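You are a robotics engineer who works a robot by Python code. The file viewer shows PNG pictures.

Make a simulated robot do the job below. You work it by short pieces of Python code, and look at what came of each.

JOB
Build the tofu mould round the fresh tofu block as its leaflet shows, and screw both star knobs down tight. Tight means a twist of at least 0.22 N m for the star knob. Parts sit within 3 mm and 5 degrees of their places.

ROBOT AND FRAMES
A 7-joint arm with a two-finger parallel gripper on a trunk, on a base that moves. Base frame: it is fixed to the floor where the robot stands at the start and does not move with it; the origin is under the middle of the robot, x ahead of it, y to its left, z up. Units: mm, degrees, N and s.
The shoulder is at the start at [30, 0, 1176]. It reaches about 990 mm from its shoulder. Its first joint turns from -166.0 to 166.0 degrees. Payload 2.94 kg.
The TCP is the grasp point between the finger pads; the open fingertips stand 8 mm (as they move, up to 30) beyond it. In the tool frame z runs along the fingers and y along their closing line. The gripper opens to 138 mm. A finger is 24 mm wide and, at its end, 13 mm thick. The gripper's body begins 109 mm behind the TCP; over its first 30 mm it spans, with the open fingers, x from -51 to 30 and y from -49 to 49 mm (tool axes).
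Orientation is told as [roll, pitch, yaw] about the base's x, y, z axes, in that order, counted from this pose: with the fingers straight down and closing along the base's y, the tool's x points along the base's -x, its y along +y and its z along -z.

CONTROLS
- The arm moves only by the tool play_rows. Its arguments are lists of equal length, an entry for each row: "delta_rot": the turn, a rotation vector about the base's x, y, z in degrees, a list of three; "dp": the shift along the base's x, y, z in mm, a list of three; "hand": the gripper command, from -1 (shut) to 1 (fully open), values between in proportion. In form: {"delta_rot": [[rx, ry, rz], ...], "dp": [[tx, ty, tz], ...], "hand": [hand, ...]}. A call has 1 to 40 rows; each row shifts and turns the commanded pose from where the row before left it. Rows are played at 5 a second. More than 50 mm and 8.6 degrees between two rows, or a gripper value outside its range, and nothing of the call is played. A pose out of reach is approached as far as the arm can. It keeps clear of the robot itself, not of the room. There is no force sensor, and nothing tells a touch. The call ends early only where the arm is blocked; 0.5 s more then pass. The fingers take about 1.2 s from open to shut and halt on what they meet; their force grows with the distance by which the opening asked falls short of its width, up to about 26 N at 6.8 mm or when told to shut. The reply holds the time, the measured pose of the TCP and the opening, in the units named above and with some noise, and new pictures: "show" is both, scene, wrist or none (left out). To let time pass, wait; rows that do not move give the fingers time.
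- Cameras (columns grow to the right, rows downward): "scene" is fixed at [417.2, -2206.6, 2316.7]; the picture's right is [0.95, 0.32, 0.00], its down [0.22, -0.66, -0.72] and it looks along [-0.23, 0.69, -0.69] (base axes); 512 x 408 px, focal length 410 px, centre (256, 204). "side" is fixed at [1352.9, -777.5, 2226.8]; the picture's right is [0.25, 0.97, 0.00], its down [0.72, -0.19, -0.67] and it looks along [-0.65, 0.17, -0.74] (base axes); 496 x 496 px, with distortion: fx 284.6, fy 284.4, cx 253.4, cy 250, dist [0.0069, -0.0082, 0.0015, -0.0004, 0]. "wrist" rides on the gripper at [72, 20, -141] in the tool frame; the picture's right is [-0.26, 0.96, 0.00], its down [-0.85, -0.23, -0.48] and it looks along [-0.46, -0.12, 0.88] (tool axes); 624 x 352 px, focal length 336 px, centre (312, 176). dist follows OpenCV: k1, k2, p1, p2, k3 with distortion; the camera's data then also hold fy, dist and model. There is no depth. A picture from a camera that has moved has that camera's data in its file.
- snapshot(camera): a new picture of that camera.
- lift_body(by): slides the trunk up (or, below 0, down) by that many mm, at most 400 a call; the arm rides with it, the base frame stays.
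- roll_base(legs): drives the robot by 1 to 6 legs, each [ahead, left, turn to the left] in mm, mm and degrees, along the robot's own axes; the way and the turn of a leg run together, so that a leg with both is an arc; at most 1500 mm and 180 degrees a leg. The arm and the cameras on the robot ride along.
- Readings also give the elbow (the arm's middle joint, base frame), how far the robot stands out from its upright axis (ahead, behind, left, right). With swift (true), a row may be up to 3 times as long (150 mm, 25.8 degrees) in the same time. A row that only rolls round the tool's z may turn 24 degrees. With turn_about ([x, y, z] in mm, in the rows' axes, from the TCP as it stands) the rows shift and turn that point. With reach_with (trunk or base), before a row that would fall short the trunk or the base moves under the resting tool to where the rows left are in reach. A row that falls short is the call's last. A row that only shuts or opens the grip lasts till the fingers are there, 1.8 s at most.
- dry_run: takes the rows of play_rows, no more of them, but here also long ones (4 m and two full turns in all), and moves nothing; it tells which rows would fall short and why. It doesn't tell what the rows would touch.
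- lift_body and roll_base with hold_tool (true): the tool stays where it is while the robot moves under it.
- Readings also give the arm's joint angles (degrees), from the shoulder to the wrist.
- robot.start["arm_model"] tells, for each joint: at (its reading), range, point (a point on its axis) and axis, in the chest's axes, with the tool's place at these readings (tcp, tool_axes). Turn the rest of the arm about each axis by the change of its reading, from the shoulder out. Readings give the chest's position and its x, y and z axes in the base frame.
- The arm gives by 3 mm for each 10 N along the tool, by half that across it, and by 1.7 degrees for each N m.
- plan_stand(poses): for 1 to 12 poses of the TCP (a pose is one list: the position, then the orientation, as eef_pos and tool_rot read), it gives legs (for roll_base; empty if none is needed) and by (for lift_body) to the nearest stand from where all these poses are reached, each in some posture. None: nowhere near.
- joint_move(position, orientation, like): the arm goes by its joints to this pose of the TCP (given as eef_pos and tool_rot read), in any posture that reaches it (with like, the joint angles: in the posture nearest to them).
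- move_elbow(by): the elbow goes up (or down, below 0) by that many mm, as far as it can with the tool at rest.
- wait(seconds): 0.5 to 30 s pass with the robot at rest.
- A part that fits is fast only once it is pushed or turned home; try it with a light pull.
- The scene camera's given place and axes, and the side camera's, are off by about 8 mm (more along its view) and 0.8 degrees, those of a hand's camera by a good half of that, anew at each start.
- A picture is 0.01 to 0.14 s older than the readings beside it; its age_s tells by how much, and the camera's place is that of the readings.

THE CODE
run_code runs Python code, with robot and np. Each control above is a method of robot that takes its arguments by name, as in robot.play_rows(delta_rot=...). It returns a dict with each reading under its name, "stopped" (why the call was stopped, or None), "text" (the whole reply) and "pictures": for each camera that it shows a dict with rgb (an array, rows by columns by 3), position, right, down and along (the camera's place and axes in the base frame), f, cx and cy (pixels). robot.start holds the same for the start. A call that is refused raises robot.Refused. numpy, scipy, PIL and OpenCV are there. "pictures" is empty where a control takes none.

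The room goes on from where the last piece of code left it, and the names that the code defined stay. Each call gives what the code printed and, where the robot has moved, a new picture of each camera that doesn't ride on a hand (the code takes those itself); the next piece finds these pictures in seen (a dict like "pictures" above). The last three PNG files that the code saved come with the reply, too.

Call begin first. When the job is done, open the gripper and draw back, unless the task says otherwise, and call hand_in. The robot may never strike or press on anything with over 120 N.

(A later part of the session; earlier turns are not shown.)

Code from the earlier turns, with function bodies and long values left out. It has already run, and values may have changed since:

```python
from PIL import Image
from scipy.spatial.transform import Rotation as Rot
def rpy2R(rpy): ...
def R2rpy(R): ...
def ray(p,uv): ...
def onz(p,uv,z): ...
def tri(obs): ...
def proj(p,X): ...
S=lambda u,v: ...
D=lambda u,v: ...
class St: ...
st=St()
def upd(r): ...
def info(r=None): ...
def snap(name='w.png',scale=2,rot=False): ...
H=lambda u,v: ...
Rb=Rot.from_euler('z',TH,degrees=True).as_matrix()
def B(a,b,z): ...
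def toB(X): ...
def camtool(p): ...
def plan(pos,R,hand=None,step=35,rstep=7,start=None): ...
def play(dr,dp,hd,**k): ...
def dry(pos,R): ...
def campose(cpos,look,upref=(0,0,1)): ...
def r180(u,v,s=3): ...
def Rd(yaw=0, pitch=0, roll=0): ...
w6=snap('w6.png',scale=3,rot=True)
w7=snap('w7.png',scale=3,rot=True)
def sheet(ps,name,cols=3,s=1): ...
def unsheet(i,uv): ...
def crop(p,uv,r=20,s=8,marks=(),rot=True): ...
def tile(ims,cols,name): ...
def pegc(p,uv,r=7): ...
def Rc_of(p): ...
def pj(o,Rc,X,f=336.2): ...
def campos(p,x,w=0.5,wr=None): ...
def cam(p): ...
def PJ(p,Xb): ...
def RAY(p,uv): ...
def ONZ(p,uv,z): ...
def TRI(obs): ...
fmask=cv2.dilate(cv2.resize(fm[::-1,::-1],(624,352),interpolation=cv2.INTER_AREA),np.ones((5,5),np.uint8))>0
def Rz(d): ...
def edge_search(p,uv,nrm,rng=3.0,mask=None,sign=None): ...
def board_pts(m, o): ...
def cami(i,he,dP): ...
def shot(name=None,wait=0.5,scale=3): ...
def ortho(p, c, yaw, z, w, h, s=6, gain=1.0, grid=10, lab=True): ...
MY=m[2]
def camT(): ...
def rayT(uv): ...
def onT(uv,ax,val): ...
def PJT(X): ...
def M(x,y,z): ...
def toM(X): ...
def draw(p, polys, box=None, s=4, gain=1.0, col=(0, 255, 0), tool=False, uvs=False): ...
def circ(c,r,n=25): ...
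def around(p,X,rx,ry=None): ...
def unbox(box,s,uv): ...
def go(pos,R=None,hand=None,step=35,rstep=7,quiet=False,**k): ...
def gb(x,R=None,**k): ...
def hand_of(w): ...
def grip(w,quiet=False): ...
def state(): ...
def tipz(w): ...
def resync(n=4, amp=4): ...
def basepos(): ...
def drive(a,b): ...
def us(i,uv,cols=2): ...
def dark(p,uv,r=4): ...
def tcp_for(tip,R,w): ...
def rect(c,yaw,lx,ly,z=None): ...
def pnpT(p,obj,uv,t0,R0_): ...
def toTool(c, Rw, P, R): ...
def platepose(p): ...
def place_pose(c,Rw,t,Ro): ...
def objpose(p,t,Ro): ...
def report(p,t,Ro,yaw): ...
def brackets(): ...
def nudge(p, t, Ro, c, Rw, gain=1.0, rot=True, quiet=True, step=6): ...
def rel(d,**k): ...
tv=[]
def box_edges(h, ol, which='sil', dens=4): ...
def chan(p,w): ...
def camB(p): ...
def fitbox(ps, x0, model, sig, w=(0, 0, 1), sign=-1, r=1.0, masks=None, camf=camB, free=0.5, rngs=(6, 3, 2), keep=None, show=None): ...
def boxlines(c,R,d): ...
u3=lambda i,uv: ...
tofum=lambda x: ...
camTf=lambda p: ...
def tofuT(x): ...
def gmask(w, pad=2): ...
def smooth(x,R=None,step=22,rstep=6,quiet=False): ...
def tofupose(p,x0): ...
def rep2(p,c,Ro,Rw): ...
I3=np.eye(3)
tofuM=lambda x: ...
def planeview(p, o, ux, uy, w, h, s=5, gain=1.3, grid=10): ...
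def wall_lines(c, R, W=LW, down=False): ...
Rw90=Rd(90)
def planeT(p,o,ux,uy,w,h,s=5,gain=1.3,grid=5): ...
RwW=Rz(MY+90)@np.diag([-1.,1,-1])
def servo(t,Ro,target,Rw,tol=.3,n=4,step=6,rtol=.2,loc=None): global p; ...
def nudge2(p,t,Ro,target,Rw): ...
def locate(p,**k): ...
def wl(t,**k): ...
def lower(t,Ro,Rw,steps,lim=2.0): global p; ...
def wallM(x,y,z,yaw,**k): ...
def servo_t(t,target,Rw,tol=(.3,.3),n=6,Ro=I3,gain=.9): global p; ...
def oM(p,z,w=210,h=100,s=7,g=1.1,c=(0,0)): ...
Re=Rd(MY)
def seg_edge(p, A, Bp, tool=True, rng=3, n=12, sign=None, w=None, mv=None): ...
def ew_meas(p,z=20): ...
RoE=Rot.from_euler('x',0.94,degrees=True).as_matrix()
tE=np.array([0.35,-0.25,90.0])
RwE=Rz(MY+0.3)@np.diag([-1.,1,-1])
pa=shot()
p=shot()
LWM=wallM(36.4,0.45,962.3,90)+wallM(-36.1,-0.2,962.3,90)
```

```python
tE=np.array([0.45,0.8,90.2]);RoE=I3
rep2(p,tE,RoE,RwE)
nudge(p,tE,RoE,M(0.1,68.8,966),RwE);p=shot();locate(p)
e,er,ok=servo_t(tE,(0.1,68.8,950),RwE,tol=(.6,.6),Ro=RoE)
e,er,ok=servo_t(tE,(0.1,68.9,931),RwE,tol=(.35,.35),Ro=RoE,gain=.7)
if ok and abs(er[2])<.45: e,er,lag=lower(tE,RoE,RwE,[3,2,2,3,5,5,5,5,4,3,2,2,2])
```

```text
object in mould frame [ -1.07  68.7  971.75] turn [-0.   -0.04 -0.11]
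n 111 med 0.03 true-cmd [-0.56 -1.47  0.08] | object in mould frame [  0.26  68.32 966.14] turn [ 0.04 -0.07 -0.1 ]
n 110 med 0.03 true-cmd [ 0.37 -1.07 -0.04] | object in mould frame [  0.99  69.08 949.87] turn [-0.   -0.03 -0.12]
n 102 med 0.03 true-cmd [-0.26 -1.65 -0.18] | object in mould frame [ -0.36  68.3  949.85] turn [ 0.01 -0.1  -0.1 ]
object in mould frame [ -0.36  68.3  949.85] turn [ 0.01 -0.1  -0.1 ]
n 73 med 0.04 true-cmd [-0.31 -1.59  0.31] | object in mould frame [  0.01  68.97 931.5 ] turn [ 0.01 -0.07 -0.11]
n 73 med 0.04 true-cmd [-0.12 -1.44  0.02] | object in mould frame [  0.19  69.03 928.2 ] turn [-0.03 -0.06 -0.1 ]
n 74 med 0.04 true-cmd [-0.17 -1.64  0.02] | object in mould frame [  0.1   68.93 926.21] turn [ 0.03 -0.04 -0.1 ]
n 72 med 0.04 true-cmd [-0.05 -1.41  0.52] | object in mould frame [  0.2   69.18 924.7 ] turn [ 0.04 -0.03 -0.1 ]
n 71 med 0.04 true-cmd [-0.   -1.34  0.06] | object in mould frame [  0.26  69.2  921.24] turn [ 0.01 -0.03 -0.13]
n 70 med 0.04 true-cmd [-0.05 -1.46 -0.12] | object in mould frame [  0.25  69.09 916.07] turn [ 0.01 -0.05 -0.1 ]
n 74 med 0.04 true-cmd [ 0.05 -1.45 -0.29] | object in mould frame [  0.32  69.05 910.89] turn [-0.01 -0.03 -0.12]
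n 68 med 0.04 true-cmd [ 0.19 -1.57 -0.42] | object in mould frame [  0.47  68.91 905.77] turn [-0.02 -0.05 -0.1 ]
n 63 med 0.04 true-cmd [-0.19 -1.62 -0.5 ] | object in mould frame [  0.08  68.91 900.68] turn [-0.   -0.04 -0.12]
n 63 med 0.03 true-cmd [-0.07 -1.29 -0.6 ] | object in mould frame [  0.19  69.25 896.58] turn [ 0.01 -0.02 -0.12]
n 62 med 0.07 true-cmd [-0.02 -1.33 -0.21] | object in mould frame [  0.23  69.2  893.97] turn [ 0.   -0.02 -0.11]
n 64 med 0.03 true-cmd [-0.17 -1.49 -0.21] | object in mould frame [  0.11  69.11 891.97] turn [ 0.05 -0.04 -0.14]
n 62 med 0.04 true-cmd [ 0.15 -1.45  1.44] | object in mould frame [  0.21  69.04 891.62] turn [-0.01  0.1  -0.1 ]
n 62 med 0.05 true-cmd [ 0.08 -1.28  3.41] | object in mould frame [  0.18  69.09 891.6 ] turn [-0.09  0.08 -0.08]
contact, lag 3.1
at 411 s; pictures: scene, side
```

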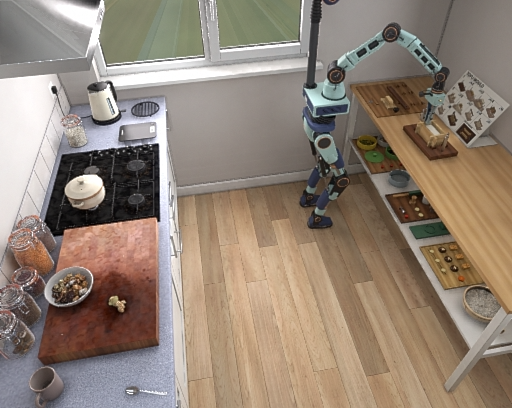

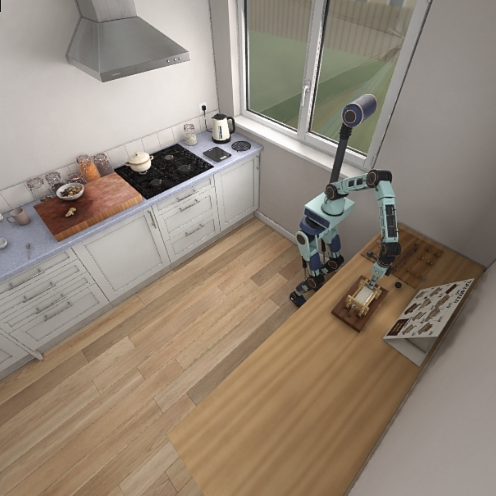

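```python
rel((0,0,3.2),step=2)
grip(26)
rel((0,0,40),step=15)
gb(M(0,68,1080))
gb((612,-339,1060),Rd(MY+15,20),hand=1)
p=shot();locate(p)
Image.fromarray(oM(p,962.3,s=6,h=130)).save('o2.png')
gb((560,-100,1080),Rd(15,0))
lv=[]
for x,R in [((500,104,990),Rd(15,0)),((546,60,985),Rd(90,0)),((546,110,985),Rd(90,0))]:
    gb(x,R);lv.append(shot())
lidm=lambda x:(np.array([x[0],x[1],(x[5]+x[6])/2]),Rz(x[2]),(x[3],x[4],x[5]-x[6]))
xl=fitbox(lv+[w6,w7],[546.3,104.3,0,58,124,881,869],lidm,[3,3,2,2,2,3,1.5],w=(0,1,0),r=.7,masks=[fmask]*5,rngs=(4,3,2))
tile([draw(q,boxlines(*lidm(xl))+[rect((xl[0],xl[1],913),xl[2],24,70)],around(q,(546,104,885),130,130),2) for q in lv],3,'o.png')
```

```text
grip asked 26 is 26.1 err [-0.05 -2.38 -0.28]
to [ 608.03 -271.01 1080.  ] err [-1.53 -2.18  0.4 ] rot [-0.1  -0.05  0.07] g 26.1 q [18.5, 35.1, -21.1, 79.1, 12.8, 68.1, -44.2]
to [ 612. -339. 1060.] err [-0.18 -1.74  0.2 ] rot [ 0.38  0.34 -0.09] g 138.0 q [22.6, 56.8, -21.5, 45.8, 1.7, 91.6, -55.1]
n 198 med 0.07 true-cmd [-0.31 -1.86 -0.12] | to [ 560. -100. 1080.] err [-0.62 -0.15  1.2 ] rot [-0.02 -0.32  0.1 ] g 138.0 q [0.5, 17.1, -19.2, 106.0, 6.5, 57.7, -37.4]
to [500. 104. 990.] err [-0.5  -0.71 -1.9 ] rot [-0.04 -0.22  0.2 ] g 138.0 q [-20.3, 16.3, -10.0, 125.1, 4.4, 38.8, -7.8]
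to [546.  60. 985.] err [-1.54 -1.64 -1.1 ] rot [0.2 0.1 0.3] g 138.0 q [-1.8, 21.4, 2.6, 117.7, -1.4, 41.0, -84.9]
to [546. 110. 985.] err [-0.58 -1.64 -1.3 ] rot [-0.1 -0.   0.1] g 138.0 q [-7.6, 22.3, 3.8, 116.3, -2.3, 41.6, -77.1]
fit [546.64 104.44  -0.14  58.48 124.05 880.98 869.56] sd [0.26 0.27 0.05 0.17 0.3  0.7  0.73] n [92, 78, 92, 58, 81] med px 0.09
at 424 s; pictures: scene, side, o2.png, o.png
```

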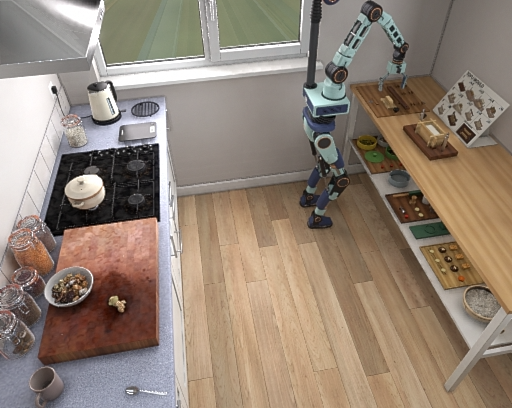

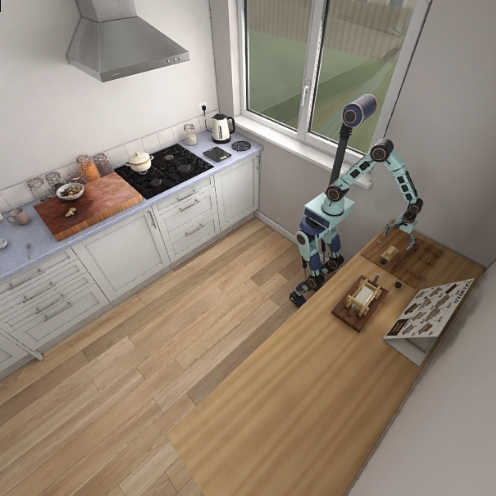

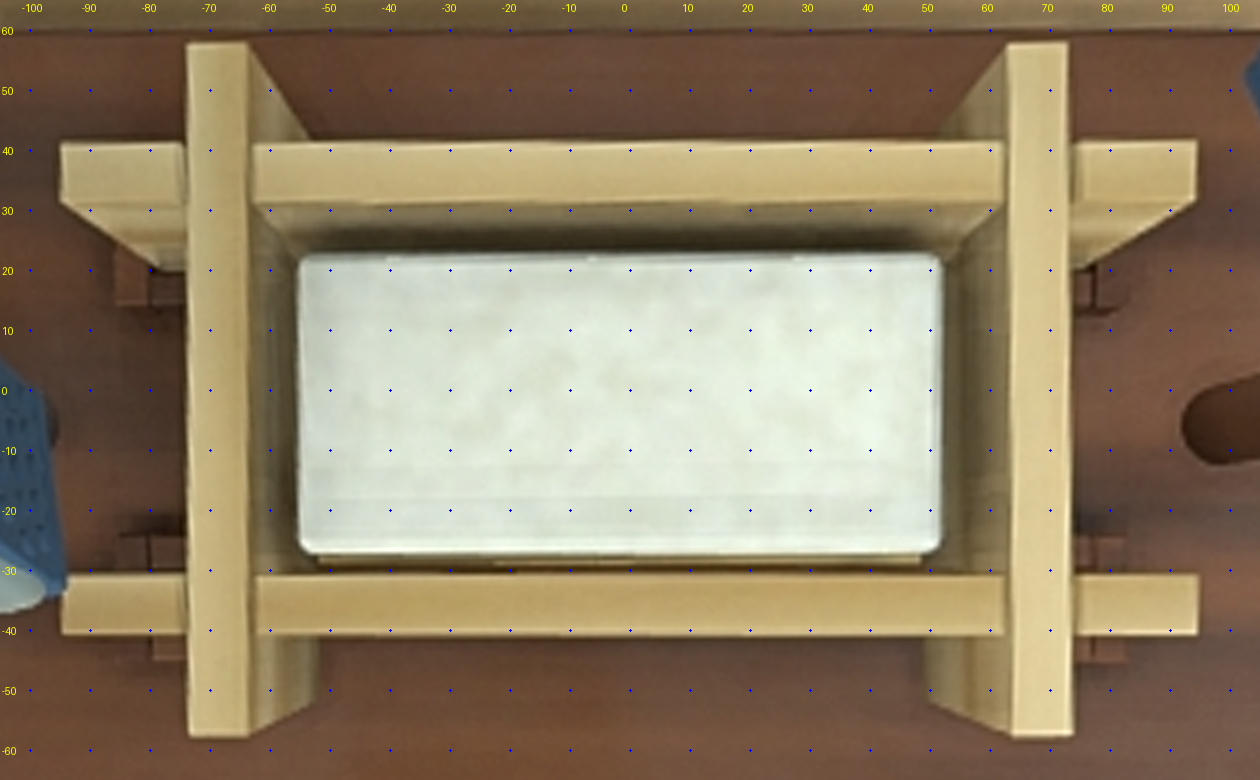

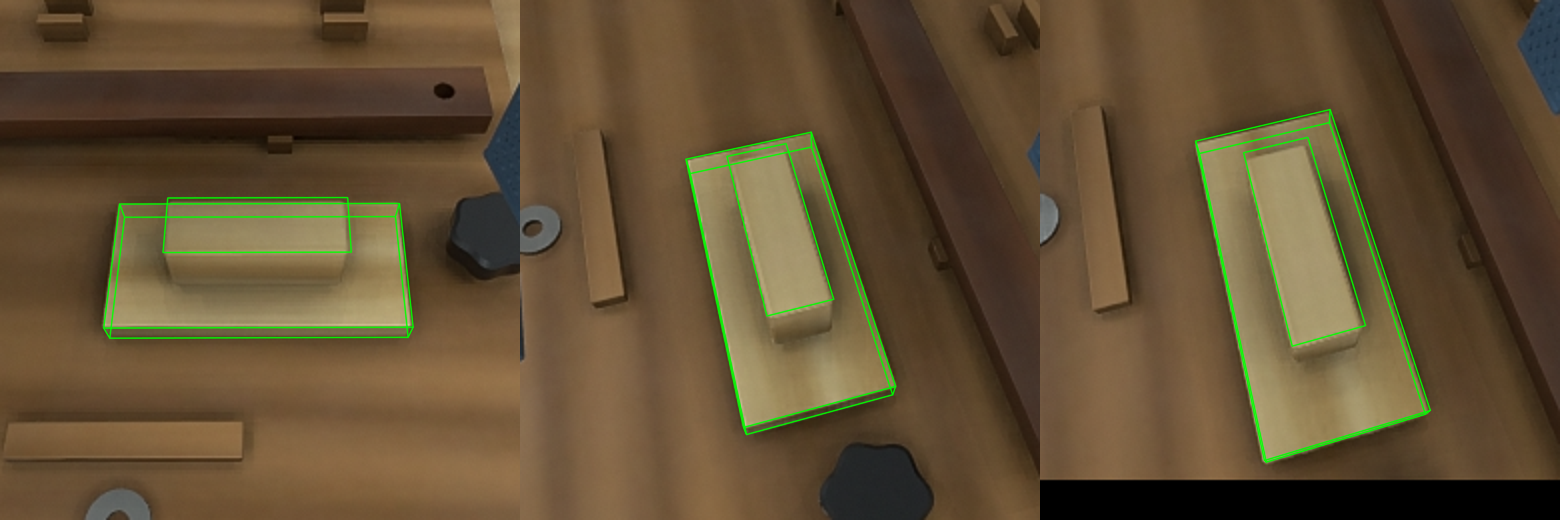

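```python
gb((546.6,104.4,975),Rd(89.9),hand=hand_of(42));resync()
gb((546.6+.7,104.4,925),step=10)
def lidT(x): return np.array(x[:3]),Rot.from_rotvec(x[3:6],degrees=True).as_matrix(),(124.0,58.3,12)
def lidpose(p,x0,w,sig=(3,3,3,1,1,2),**k): return fitbox([p],x0,lidT,sig,w=(0,1,0),r=.7,masks=[gmask(w)],camf=camTf,free=.01,rngs=(4,3,2),**k)
p=shot();x=lidpose(p,[0,0,50,0,0,0],42,sig=(3,3,2,.2,.2,2))
if abs(x[1]-.7)>.6: rel((-(x[1]-.7),0,0));p=shot();x=lidpose(p,x,42,sig=(3,3,2,.2,.2,2))
grip(28);grip(14)
smooth(toB(st.cpos)+[0,0,25],step=8)
p=shot();x=lidpose(p,x,22)
Image.fromarray(draw(p,boxlines(*lidT(x)),(180,40,440,330),3,1.,tool=True)).save('o.png')
```

```text
to [546.6 104.4 975. ] err [-0.78 -2.32 -1.5 ] rot [0.1 0.1 0.4] g 69.1 q [-6.7, 23.4, 3.8, 116.8, -2.2, 40.0, -78.1]
resync [-1.31 -0.5  -0.91] [0.1  0.05 0.4 ] sd [0.4  1.1  0.44]
to [547.3 104.4 925. ] err [ 0.39 -1.64  0.7 ] rot [-0.    0.15  0.  ] g 41.5 q [-7.0, 29.6, 3.7, 117.4, -3.1, 33.3, -77.2]
fit [-1.03  0.83 51.    0.05  0.46  0.44] sd [0.09 0.08 0.26 0.19 0.17 0.1 ] n [62] med px 0.26
grip asked 28 is 27.8 err [ 0.56 -1.74  1.  ]
grip asked 14 is 24.0 err [ 0.56 -1.74  0.9 ]
to [547.3 104.4 950. ] err [ 0.16 -1.63  0.  ] g 24.0 q [-6.6, 26.4, 4.1, 117.0, -2.9, 36.7, -77.4]
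fit [ 0.11  0.81 49.79  0.15  0.54  0.2 ] sd [0.07 0.11 0.31 0.81 0.25 0.14] n [54] med px 0.05
at 433 s; pictures: scene, side, o.png
```

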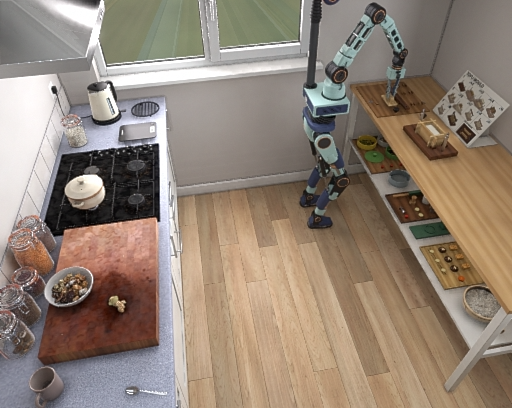

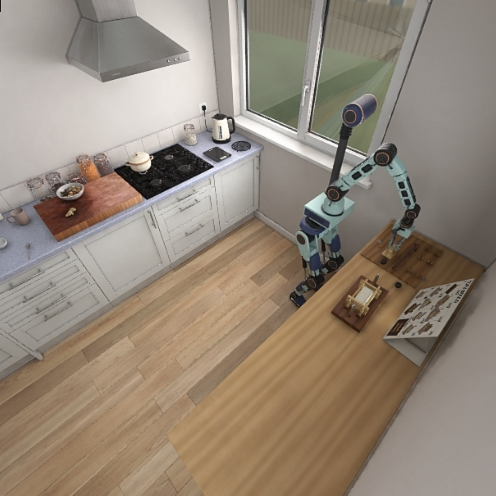

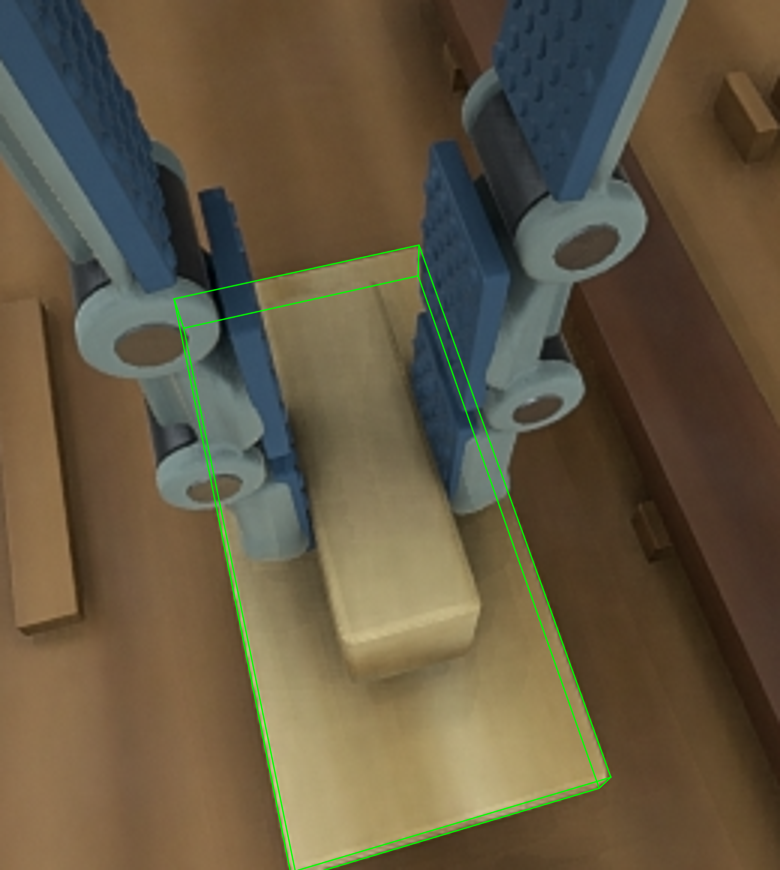

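```python
tL=np.array([0.1,0.8,56.0]);RoL=Rot.from_rotvec([0,0.2,0.2],degrees=True).as_matrix()
smooth((550,80,1040),step=20)
smooth((590,-150,1105),step=30)
smooth(M(0,0,1105),Rd(90+MY),step=30)
smooth(M(0,0,1040),step=15)
p=shot();locate(p);rep2(p,tL,RoL,RwW)
nudge(p,tL,RoL,M(0.3,-0.4,972),RwW);p=shot();locate(p)
e,er,ok=servo_t(tL,(0.3,-0.4,966),RwW,tol=(.5,.5),Ro=RoL,gain=.7)
BOX=[rect(M(0.35,0.1,962.3),MY,62.3,127.2),rect(M(0.35,0.1,962.3),MY,82.3,147.2)]
Image.fromarray(draw(p,BOX,(180,40,440,352),3,1.)).save('o.png')
```

```text
to [ 550.   80. 1040.] err [ 1.47 -0.95 -0.3 ] g 24.0 q [-2.8, 16.7, 4.7, 113.2, -1.6, 50.2, -81.7]
to [ 590. -150. 1105.] err [ 1.77 -2.06  0.8 ] g 24.0 q [17.6, 22.0, -4.7, 93.5, 2.0, 64.7, -112.8]
to [ 611.96 -338.9  1105.  ] err [ 1.41 -1.1  -0.9 ] g 24.0 q [34.4, 40.4, -5.5, 63.7, 3.6, 75.9, -132.2]
to [ 611.96 -338.9  1040.  ] err [ 1.43 -0.65  0.3 ] g 24.0 q [34.4, 43.1, -4.9, 69.8, 3.5, 67.0, -132.2]
n 115 med 0.05 true-cmd [ 1.98 -0.32 -0.05] | object in mould frame [  1.    -0.73 983.95] turn [-0.4   0.16 -0.48]
n 115 med 0.06 true-cmd [ 1.73 -0.71 -0.26] | object in mould frame [ -0.27  -0.6  971.79] turn [0.18 0.31 0.01]
n 114 med 0.04 true-cmd [ 0.88 -0.73  0.17] | object in mould frame [ -0.46  -0.43 966.43] turn [0.12 0.21 0.02]
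n 117 med 0.04 true-cmd [ 1.55 -0.86  0.02] | object in mould frame [  0.7   -0.6  965.98] turn [0.09 0.26 0.02]
at 445 s; pictures: scene, side, o.png
```

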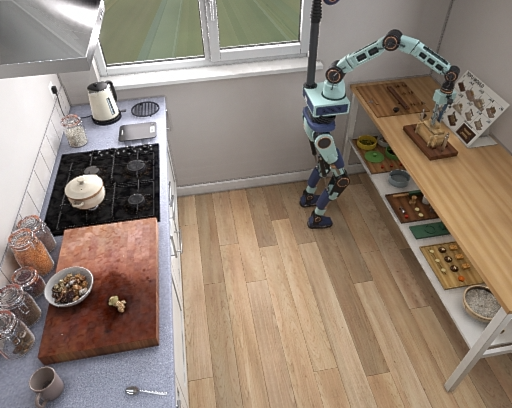

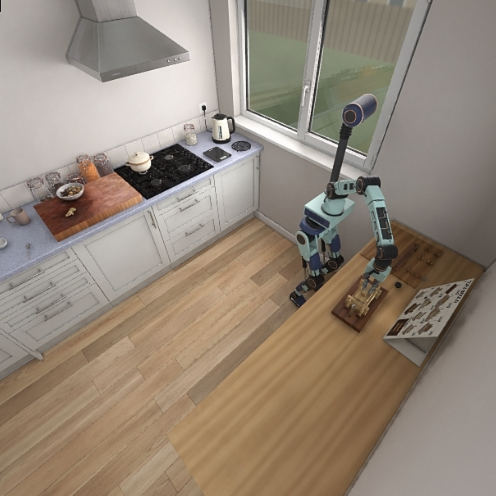

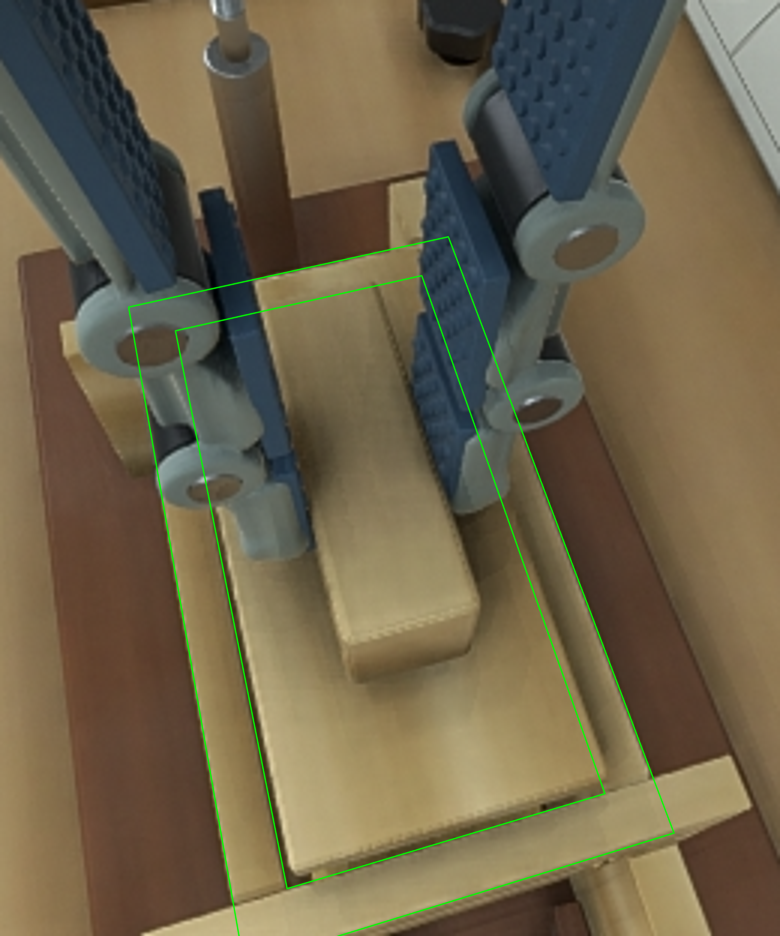

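```python
e,er,lag=lower(tL,RoL,RwW,[3,3,4,5,3,2,1,1,1,1,1],lim=1.2)
```

```text
n 114 med 0.04 true-cmd [ 1.53 -1.17  0.15] | object in mould frame [  0.65  -0.85 963.11] turn [ 0.14  0.26 -0.  ]
n 113 med 0.04 true-cmd [ 1.75 -1.04 -0.12] | object in mould frame [  0.84  -0.8  959.84] turn [0.08 0.31 0.  ]
n 118 med 0.04 true-cmd [ 0.79 -1.28 -0.17] | object in mould frame [ -0.09  -0.93 955.79] turn [0.14 0.25 0.02]
n 114 med 0.04 true-cmd [ 2.05 -1.03 -0.68] | object in mould frame [  1.21  -0.76 950.28] turn [0.13 0.23 0.02]
n 125 med 0.05 true-cmd [ 1.71 -1.12 -0.62] | object in mould frame [  0.79  -0.79 947.34] turn [0.17 0.31 0.01]
n 128 med 0.04 true-cmd [ 1.64 -0.67 -0.1 ] | object in mould frame [  0.78  -0.44 945.86] turn [0.07 0.27 0.01]
n 129 med 0.05 true-cmd [ 1.58 -0.59  0.42] | object in mould frame [  0.82  -0.52 945.38] turn [-0.1   0.17  0.04]
n 124 med 0.05 true-cmd [ 1.51 -0.62  1.37] | object in mould frame [  0.82  -0.55 945.33] turn [-0.1   0.1   0.04]
contact, lag 1.36
at 454 s; pictures: scene, side
```

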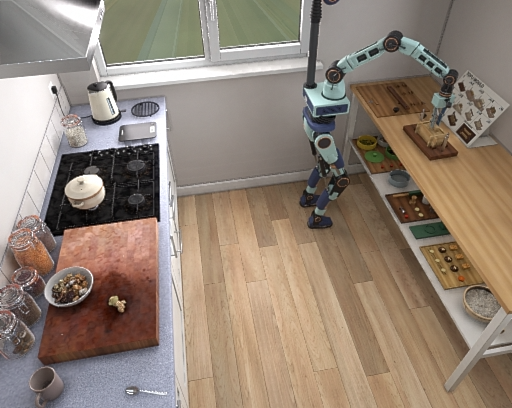

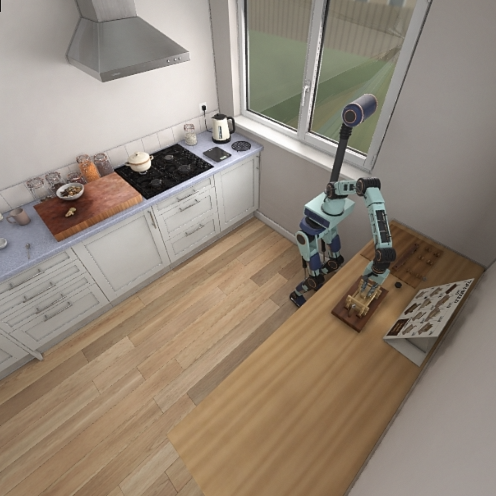

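```python
rel((0,0,1.0))
grip(38)
rel((0,0,40),step=15)
gb(M(0,0,1085))
gb((612,-339,1075),Rd(MY+15,18),hand=1)
p=shot();locate(p);print()
a1=oM(p,957,s=4,h=130,w=280)
gb((560,-100,1080),Rd(15,0))
bv=[]
for x,R in [((580,144,1010),Rd(15,0)),((620,40,990),Rd(15,15)),((620,250,990),Rd(15,15)),((629,144,1000),Rd(90,0))]:
    gb(x,R);bv.append(shot())
for nm,X in (('R',(629.4,17.7,893)),('L',(627.5,270.2,893))):
    ob=[]
    for q in bv+[w6,w7,tv[4],lv[0]]:
        uv=PJ(q,X)
        if 15<uv[0]<609 and 15<uv[1]<337 and not fmask[int(uv[1]),int(uv[0])]: ob.append((q,dark(q,uv,10)))
    print(nm,*TRI(ob))
a2=planeview(bv[0],(628.5,144,893),(0,-1,0),(1,0,0),300,70,4,1.6)
a3=np.concatenate([planeview(bv[2],(628.5,265,893),(0,-1,0),(1,0,0),60,45,10,1.8,5),planeview(bv[1],(628.5,23,893),(0,-1,0),(1,0,0),60,45,10,1.8,5)],1)
Image.fromarray(a1).save('o2.png');Image.fromarray(np.concatenate([a2,a3],0)).save('o.png')
```

```text
grip asked 38 is 37.9 err [ 1.71 -0.32 -0.66]
to [ 611.96 -338.9  1085.  ] err [ 1.11 -2.88 -0.7 ] rot [-0.32  0.24 -0.3 ] g 37.9 q [34.3, 41.4, -5.6, 65.3, 3.9, 73.6, -133.0]
to [ 612. -339. 1075.] err [ 0.58 -0.56 -0.1 ] rot [ 0.06  0.12 -0.35] g 138.2 q [21.9, 55.1, -23.8, 46.9, 4.6, 91.1, -56.0]
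n 208 med 0.08 true-cmd [ 1.33  0.03 -0.56] | 
to [ 560. -100. 1080.] err [ 2.22 -0.81 -1.9 ] rot [ 0.14  0.24 -0.3 ] g 138.2 q [-1.6, 18.2, -21.9, 105.3, 7.9, 58.1, -38.1]
to [ 580.  144. 1010.] err [ 2.43 -0.02 -0.3 ] rot [ 0.02  0.32 -0.3 ] g 138.2 q [-25.8, 25.8, -14.4, 106.1, 8.2, 49.4, -7.1]
to [620.  40. 990.] err [-0.13 -0.92 -0.4 ] rot [ 0.37  0.1  -0.2 ] g 138.2 q [-13.9, 41.0, -16.7, 85.9, 8.0, 69.2, -18.7]
to [620. 250. 990.] err [-0.04 -1.39  0.4 ] rot [ 0.24 -0.14 -0.15] g 138.2 q [-29.4, 47.7, -11.3, 72.1, 10.4, 76.0, 2.2]
to [ 629.  144. 1000.] err [ 1.57 -0.63 -1.5 ] rot [0.2 0.  0.4] g 138.2 q [-10.4, 32.1, 3.1, 96.5, -1.8, 51.3, -76.0]
R [629.78  17.82 892.58] [0.87 0.46 0.73 0.67 0.57 0.63 0.44]
L [627.92 270.78 892.61] [0.82 0.42 0.66 1.55 0.87 0.22]
at 472 s; pictures: scene, side, o2.png, o.png
```

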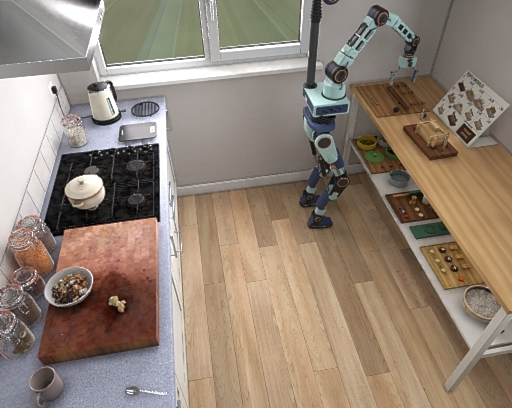

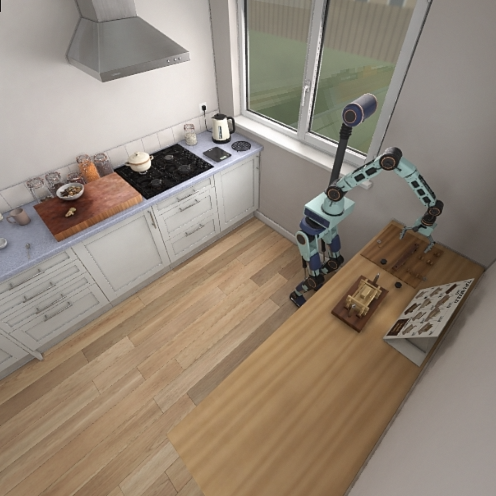

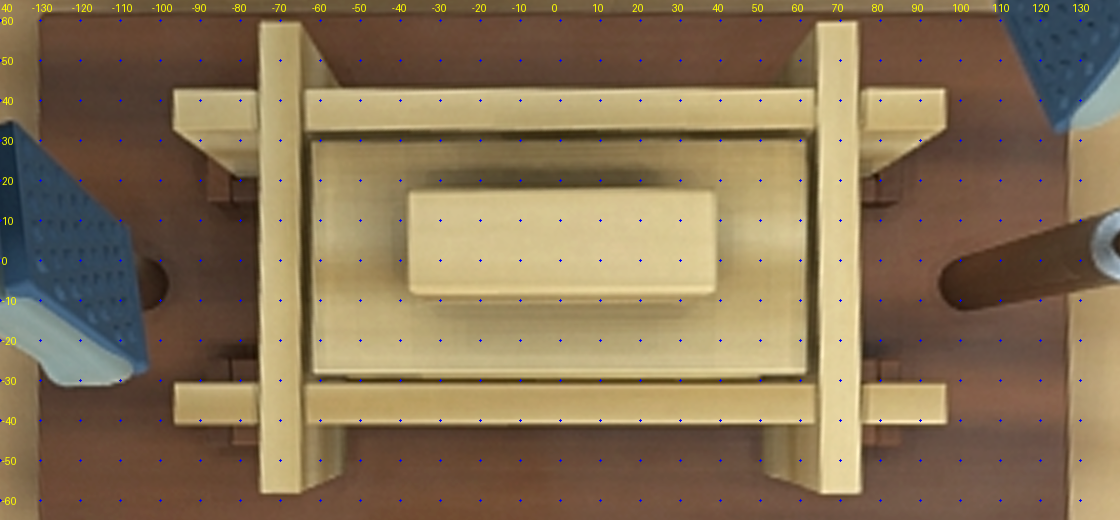

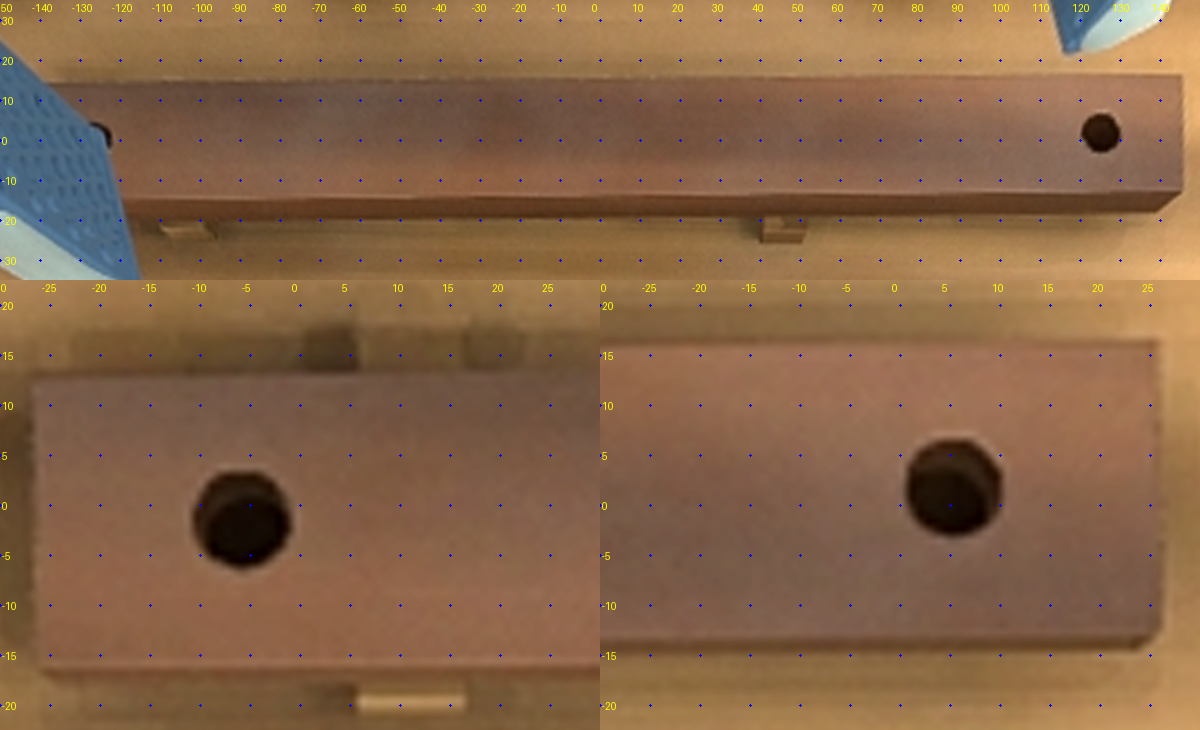

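```python
bc=np.array([628.8,144.3,892.6]);by=90.5
gb((bc[0],bc[1],960),Rd(by),hand=hand_of(50));resync()
gb((bc[0]+.7,bc[1],909.5),step=10)
def bar_meas(p,z):
    h=onT(dark(p,PJT([-126.5,.7,z]),6),2,z)
    print('far hole',h,'+y edge',seg_edge(p,(25,15,z),(70,15,z),mv=(0,1,0)),seg_edge(p,(-100,15,z),(-140,15,z),mv=(0,1,0)),'-y edge',seg_edge(p,(25,-15,z),(70,-15,z),mv=(0,1,0)),seg_edge(p,(-100,-15,z),(-140,-15,z),mv=(0,1,0)))
    return h
p=shot();bar_meas(p,17);print(state())
grip(36);grip(20)
pa=shot();bar_meas(pa,17);print(state())
smooth(toB(st.cpos)+[0,0,25],step=8)
p=shot();bar_meas(p,17)
Image.fromarray(draw(p,[rect((0,.7,17),0,294.5,30),circ((-126.5,.7,17),4.9)],(180,0,440,352),3,1.5,tool=True)).save('o.png')
```

```text
to [628.8 144.3 960. ] err [ 1.47 -0.65  0.1 ] rot [0.1 0.2 0.1] g 59.4 q [-10.4, 36.0, 3.1, 97.7, -2.3, 46.6, -75.8]
resync [ 1.55 -0.07 -0.7 ] [0.1 0.2 0. ] sd [0.85 1.32 0.53]
to [629.5 144.3 909.5] err [ 0.18  0.36 -1.3 ] rot [-0.  -0.   0.1] g 50.0 q [-11.7, 41.1, 1.6, 98.5, -1.4, 40.6, -76.3]
far hole [-125.88    0.4    17.  ] +y edge (0.25, 0.14, 12) (0.59, 0.41, 12) -y edge (0.29, 0.19, 12) (0.45, 0.17, 11)
(array([ 0.27,  0.31, -1.1 ]), array([-0.61,  0.86, -0.66]))
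grip asked 36 is 36.3 err [ 0.27  0.31 -1.1 ]
grip asked 20 is 29.9 err [ 0.27  0.31 -1.1 ]
far hole [-125.88    0.66   17.  ] +y edge (0.69, 0.13, 12) (0.89, 0.06, 11) -y edge (0.79, 0.12, 12) (0.94, 0.12, 9)
(array([ 0.32,  0.4 , -1.1 ]), array([-0.56,  0.88, -0.65]))
to [629.5 144.3 934.5] err [-0.63  0.13 -1.2 ] g 29.9 q [-11.5, 38.4, 1.9, 98.4, -1.5, 43.4, -76.2]
far hole [-125.88    0.66   17.  ] +y edge (0.81, 0.3, 11) (-0.02, 0.53, 12) -y edge (0.74, 0.2, 8) (0.93, 0.05, 12)
at 481 s; pictures: scene, side, o.png
```

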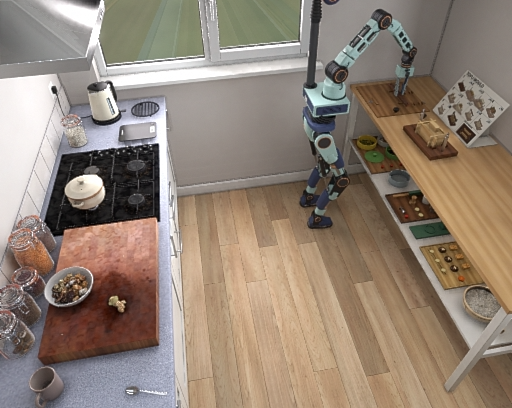

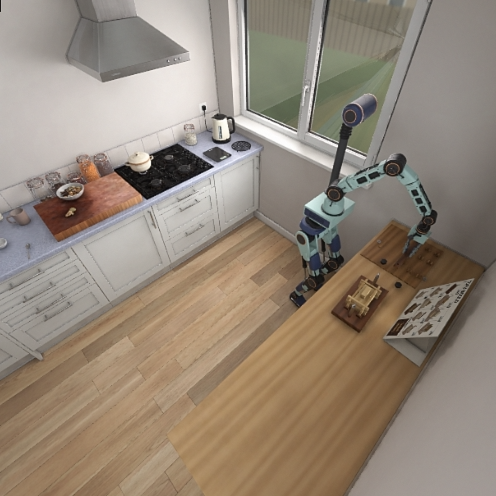

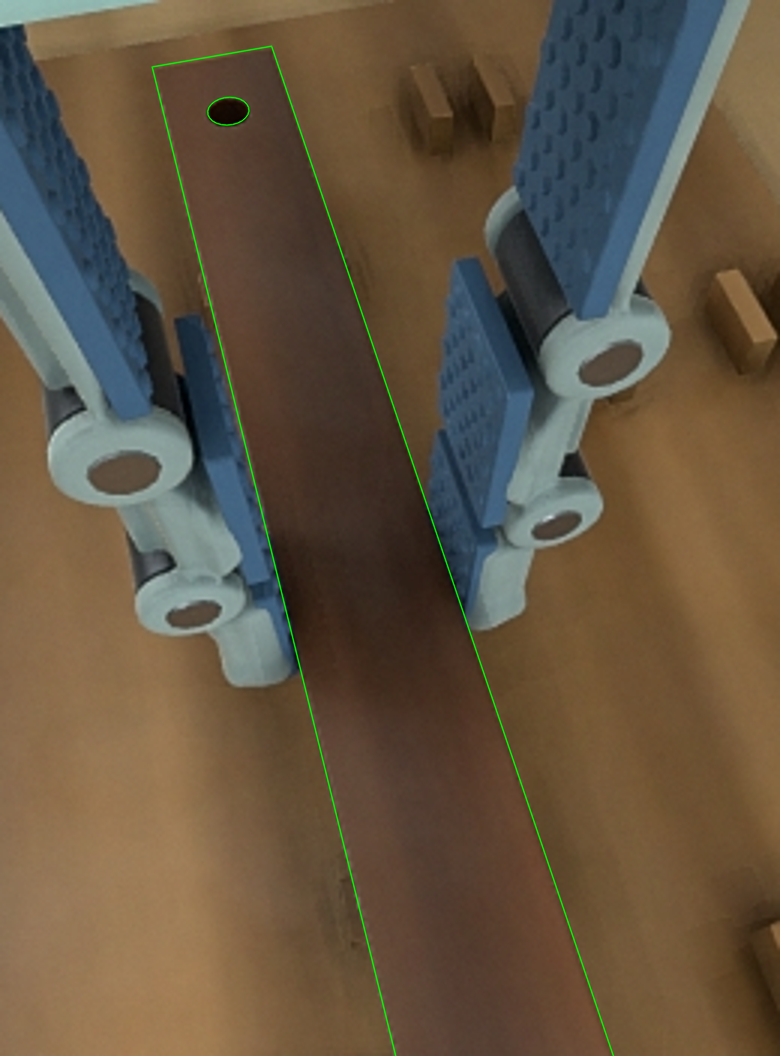

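```python
tB=np.array([0.7,0.8,29.0]);RoB=I3
smooth((629,120,1000),step=15)
smooth((620,-50,1100),step=25)
smooth(M(0,0,1100),Rd(90+MY),step=25)
smooth(M(0,0,1052),step=12)
p=shot();locate(p);rep2(p,tB,RoB,RwW)
def boxcheck(p):
    f=lambda a,b,mv,**k:seg_edge(p,M(*a),M(*b),tool=False,mv=Rz(MY)@np.array(mv,float),**k)
    z=962.3
    print('end wall outer',f((44,-73.1,z),(56,-73.1,z),(0,1,0)),f((-56,-73.9,z),(-44,-73.9,z),(0,1,0)),'inner',f((44,-63.1,z),(56,-63.1,z),(0,1,0)),f((-56,-63.9,z),(-44,-63.9,z),(0,1,0)),
      'long far',f((41.5,-55,z),(41.5,-25,z),(1,0,0)),'long near',f((-40.8,-55,z),(-40.8,-25,z),(1,0,0)))
boxcheck(p)
nudge(p,tB,RoB,M(0,-0.2,1017),RwW);p=shot();locate(p);rep2(p,tB,RoB,RwW);boxcheck(p);bar_meas(p,17)
Image.fromarray(draw(p,BOX+[circ(M(0,126.6,1012.5),4),circ(M(0,126.6,986),9)],(180,0,440,352),3,1.)).save('o.png')
```

```text
to [ 629.  120. 1000.] err [-0.67 -0.88 -0.1 ] g 29.9 q [-8.4, 31.4, 2.3, 97.8, -1.4, 51.1, -79.0]
to [ 620.  -50. 1100.] err [-0.18 -1.56  0.1 ] g 29.9 q [9.0, 22.5, -0.1, 93.8, -0.3, 64.0, -99.2]
to [ 611.96 -338.9  1100.  ] err [-0.64  0.15  0.1 ] g 29.9 q [34.6, 40.5, -4.7, 64.3, 3.0, 75.3, -131.9]
to [ 611.96 -338.9  1052.  ] err [ 0.56 -1.2  -1.8 ] g 29.9 q [34.8, 42.6, -4.3, 68.7, 2.9, 68.8, -131.9]
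n 107 med 0.04 true-cmd [ 0.69  0.07 -0.8 ] | object in mould frame [  -0.15   -0.75 1022.21] turn [-0.17  0.08 -0.21]
end wall outer (-0.8, 0.35, 12) None inner (-0.22, 0.03, 12) (0.04, 0.0, 1) long far (-0.23, 0.01, 12) long near (-0.22, 0.02, 12)
n 104 med 0.05 true-cmd [ 0.11  0.58 -0.79] | object in mould frame [  -0.58    0.24 1017.01] turn [-0.18  0.06  0.28]
end wall outer (-0.8, 0.34, 12) None inner (-0.28, 0.03, 12) None long far (-0.29, 0.01, 12) long near (-0.28, 0.02, 12)
far hole [-125.9     0.69   17.  ] +y edge (0.64, 0.02, 12) (0.43, 0.44, 12) -y edge (0.24, 0.35, 10) (0.81, 0.15, 12)
at 492 s; pictures: scene, side, o.png
```

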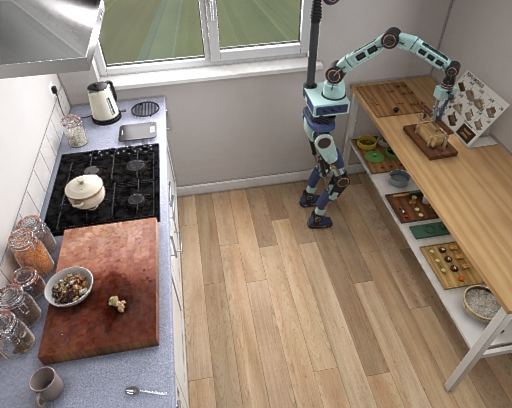

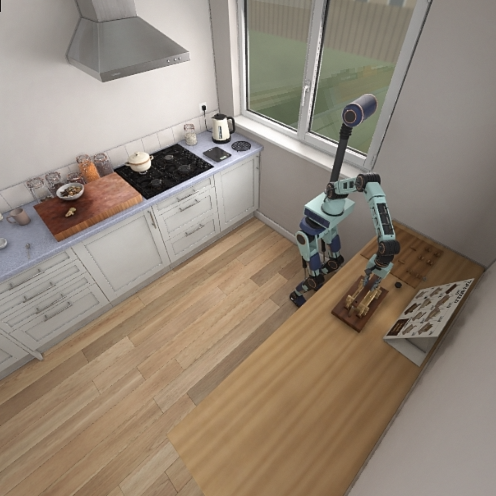

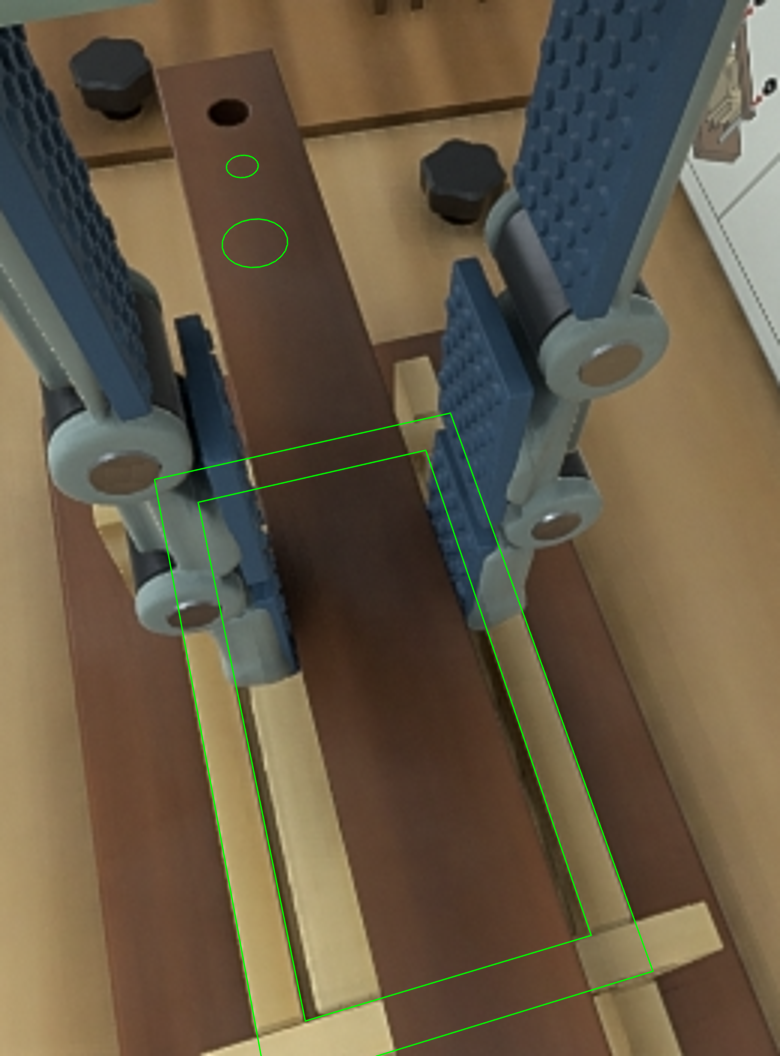

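```python
def turn(dz,d=(0,0,0)): return go(st.cpos+Rb@Rz(MY)@np.array(d,float),Rz(dz)@st.cR,quiet=True)
def holes(p):
    return [toM(objpose(p,tB+[s*126.6,0,0],RoB)[0])-[0,-s*126.6,0] for s in (-1,1)]
tgt=np.array([-0.15,-0.25,1016.])
for i in range(8):
    e,er=rep2(p,tB,RoB,RwW);d=tgt-e
    if np.abs(d[:2]).max()<.3 and abs(er[2])<.12: break
    turn(-er[2]*.55 if abs(er[2])>.08 else 0,d*.7);p=shot();locate(p)
print(holes(p))
```

```text
object in mould frame [  -0.58    0.24 1017.01] turn [-0.18  0.06  0.28]
n 105 med 0.05 true-cmd [-0.16  0.86 -0.38] | object in mould frame [  -0.53    0.19 1016.71] turn [-0.18  0.06  0.27]
n 107 med 0.03 true-cmd [-0.16  0.44 -0.21] | object in mould frame [  -0.33   -0.5  1016.39] turn [-0.14  0.13 -0.22]
n 109 med 0.04 true-cmd [ 0.83 -0.01 -0.31] | object in mould frame [   0.75   -0.83 1016.02] turn [-0.12  0.14 -0.21]
n 106 med 0.05 true-cmd [ 0.45  0.24 -0.67] | object in mould frame [  -0.23   -0.18 1015.65] turn [-0.17  0.13 -0.21]
n 105 med 0.05 true-cmd [ 0.37  0.21 -0.26] | object in mould frame [  -0.22   -0.26 1016.3 ] turn [-0.18  0.06  0.29]
n 108 med 0.04 true-cmd [ 0.4   0.53 -0.71] | object in mould frame [  -0.13    0.07 1015.64] turn [-0.18  0.09  0.28]
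n 108 med 0.04 true-cmd [ 0.36  0.61 -1.06] | object in mould frame [  -0.19   -0.05 1015.55] turn [-0.13  0.09 -0.23]
n 107 med 0.03 true-cmd [ 0.41  0.73 -0.74] | [array([   0.37,   -0.07, 1015.87]), array([  -0.57,   -0.07, 1016.49])]
at 500 s; pictures: scene, side
```

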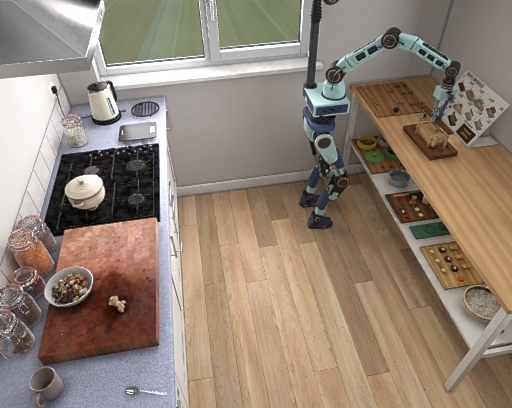

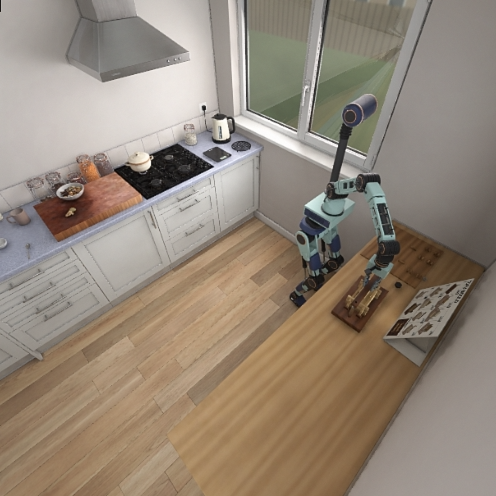

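```python
for i in range(5):
    e,er=rep2(p,tB,RoB,RwW);d=tgt-e
    if np.abs(d[:2]).max()<.35 and abs(er[2])<.13: break
    if abs(er[2])>=.13: turn(-2);turn(2-er[2]*.7,d*.6)
    else: turn(0,d*.7)
    p=shot();locate(p)
print(holes(p))
e,er,lag=lower(tB,RoB,RwW,[2,1.5,1.5,2,3,4,5,5,4,2,1.5,1.5,1.5,1.5],lim=1.8)
Image.fromarray(draw(p,[],(180,0,440,200),3,1.)).save('o.png')
```

```text
object in mould frame [  -0.1    -0.07 1016.18] turn [-0.14  0.08 -0.21]
n 108 med 0.04 true-cmd [ 0.58  0.9  -0.43] | object in mould frame [   0.05   -0.03 1016.38] turn [-0.14  0.1   0.42]
n 105 med 0.04 true-cmd [-0.31  0.69 -0.64] | object in mould frame [  -0.99   -0.31 1015.95] turn [-0.13  0.11 -0.15]
n 106 med 0.04 true-cmd [-0.19  0.02 -0.79] | object in mould frame [  -0.39   -0.94 1015.82] turn [-0.11  0.1  -0.15]
n 108 med 0.04 true-cmd [ 0.31  1.13 -0.97] | object in mould frame [   0.26    0.54 1015.75] turn [-0.14  0.19 -0.  ]
n 106 med 0.04 true-cmd [ 0.32  0.68 -0.49] | [array([   0.02,   -0.47, 1016.09]), array([  -0.05,   -0.47, 1016.72])]
n 104 med 0.05 true-cmd [ 0.43  0.69 -0.9 ] | object in mould frame [   0.07   -0.46 1014.  ] turn [-0.14  0.19  0.  ]
n 107 med 0.04 true-cmd [ 0.46  0.68 -0.61] | object in mould frame [   0.11   -0.48 1012.78] turn [-0.16  0.18 -0.01]
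n 103 med 0.04 true-cmd [ 0.38  0.35 -0.45] | object in mould frame [   0.03   -0.79 1011.44] turn [-0.12  0.13 -0.01]
n 106 med 0.04 true-cmd [-0.16  0.71 -0.81] | object in mould frame [  -0.47   -0.41 1009.09] turn [-0.14  0.09 -0.02]
n 111 med 0.04 true-cmd [ 0.29  0.51 -0.6 ] | object in mould frame [  -0.05   -0.63 1006.29] turn [-0.14  0.14 -0.01]
n 112 med 0.04 true-cmd [ 0.51  0.41 -0.29] | object in mould frame [   0.16   -0.74 1002.6 ] turn [-0.13  0.15 -0.02]
n 111 med 0.05 true-cmd [ 0.    0.28 -0.7 ] | object in mould frame [ -0.38  -0.82 997.19] turn [-0.11  0.2  -0.03]
n 109 med 0.05 true-cmd [-0.32  0.91 -0.86] | object in mould frame [ -0.65  -0.21 992.03] turn [-0.18  0.17 -0.02]
n 109 med 0.06 true-cmd [ 0.12  0.69 -0.49] | object in mould frame [ -0.2  -0.4 988.4] turn [-0.06  0.13 -0.01]
n 108 med 0.05 true-cmd [0.13 0.68 1.52] | object in mould frame [ -0.19  -0.41 988.41] turn [-0.07  0.12 -0.01]
contact, lag 2.01
at 519 s; pictures: scene, side, o.png
```

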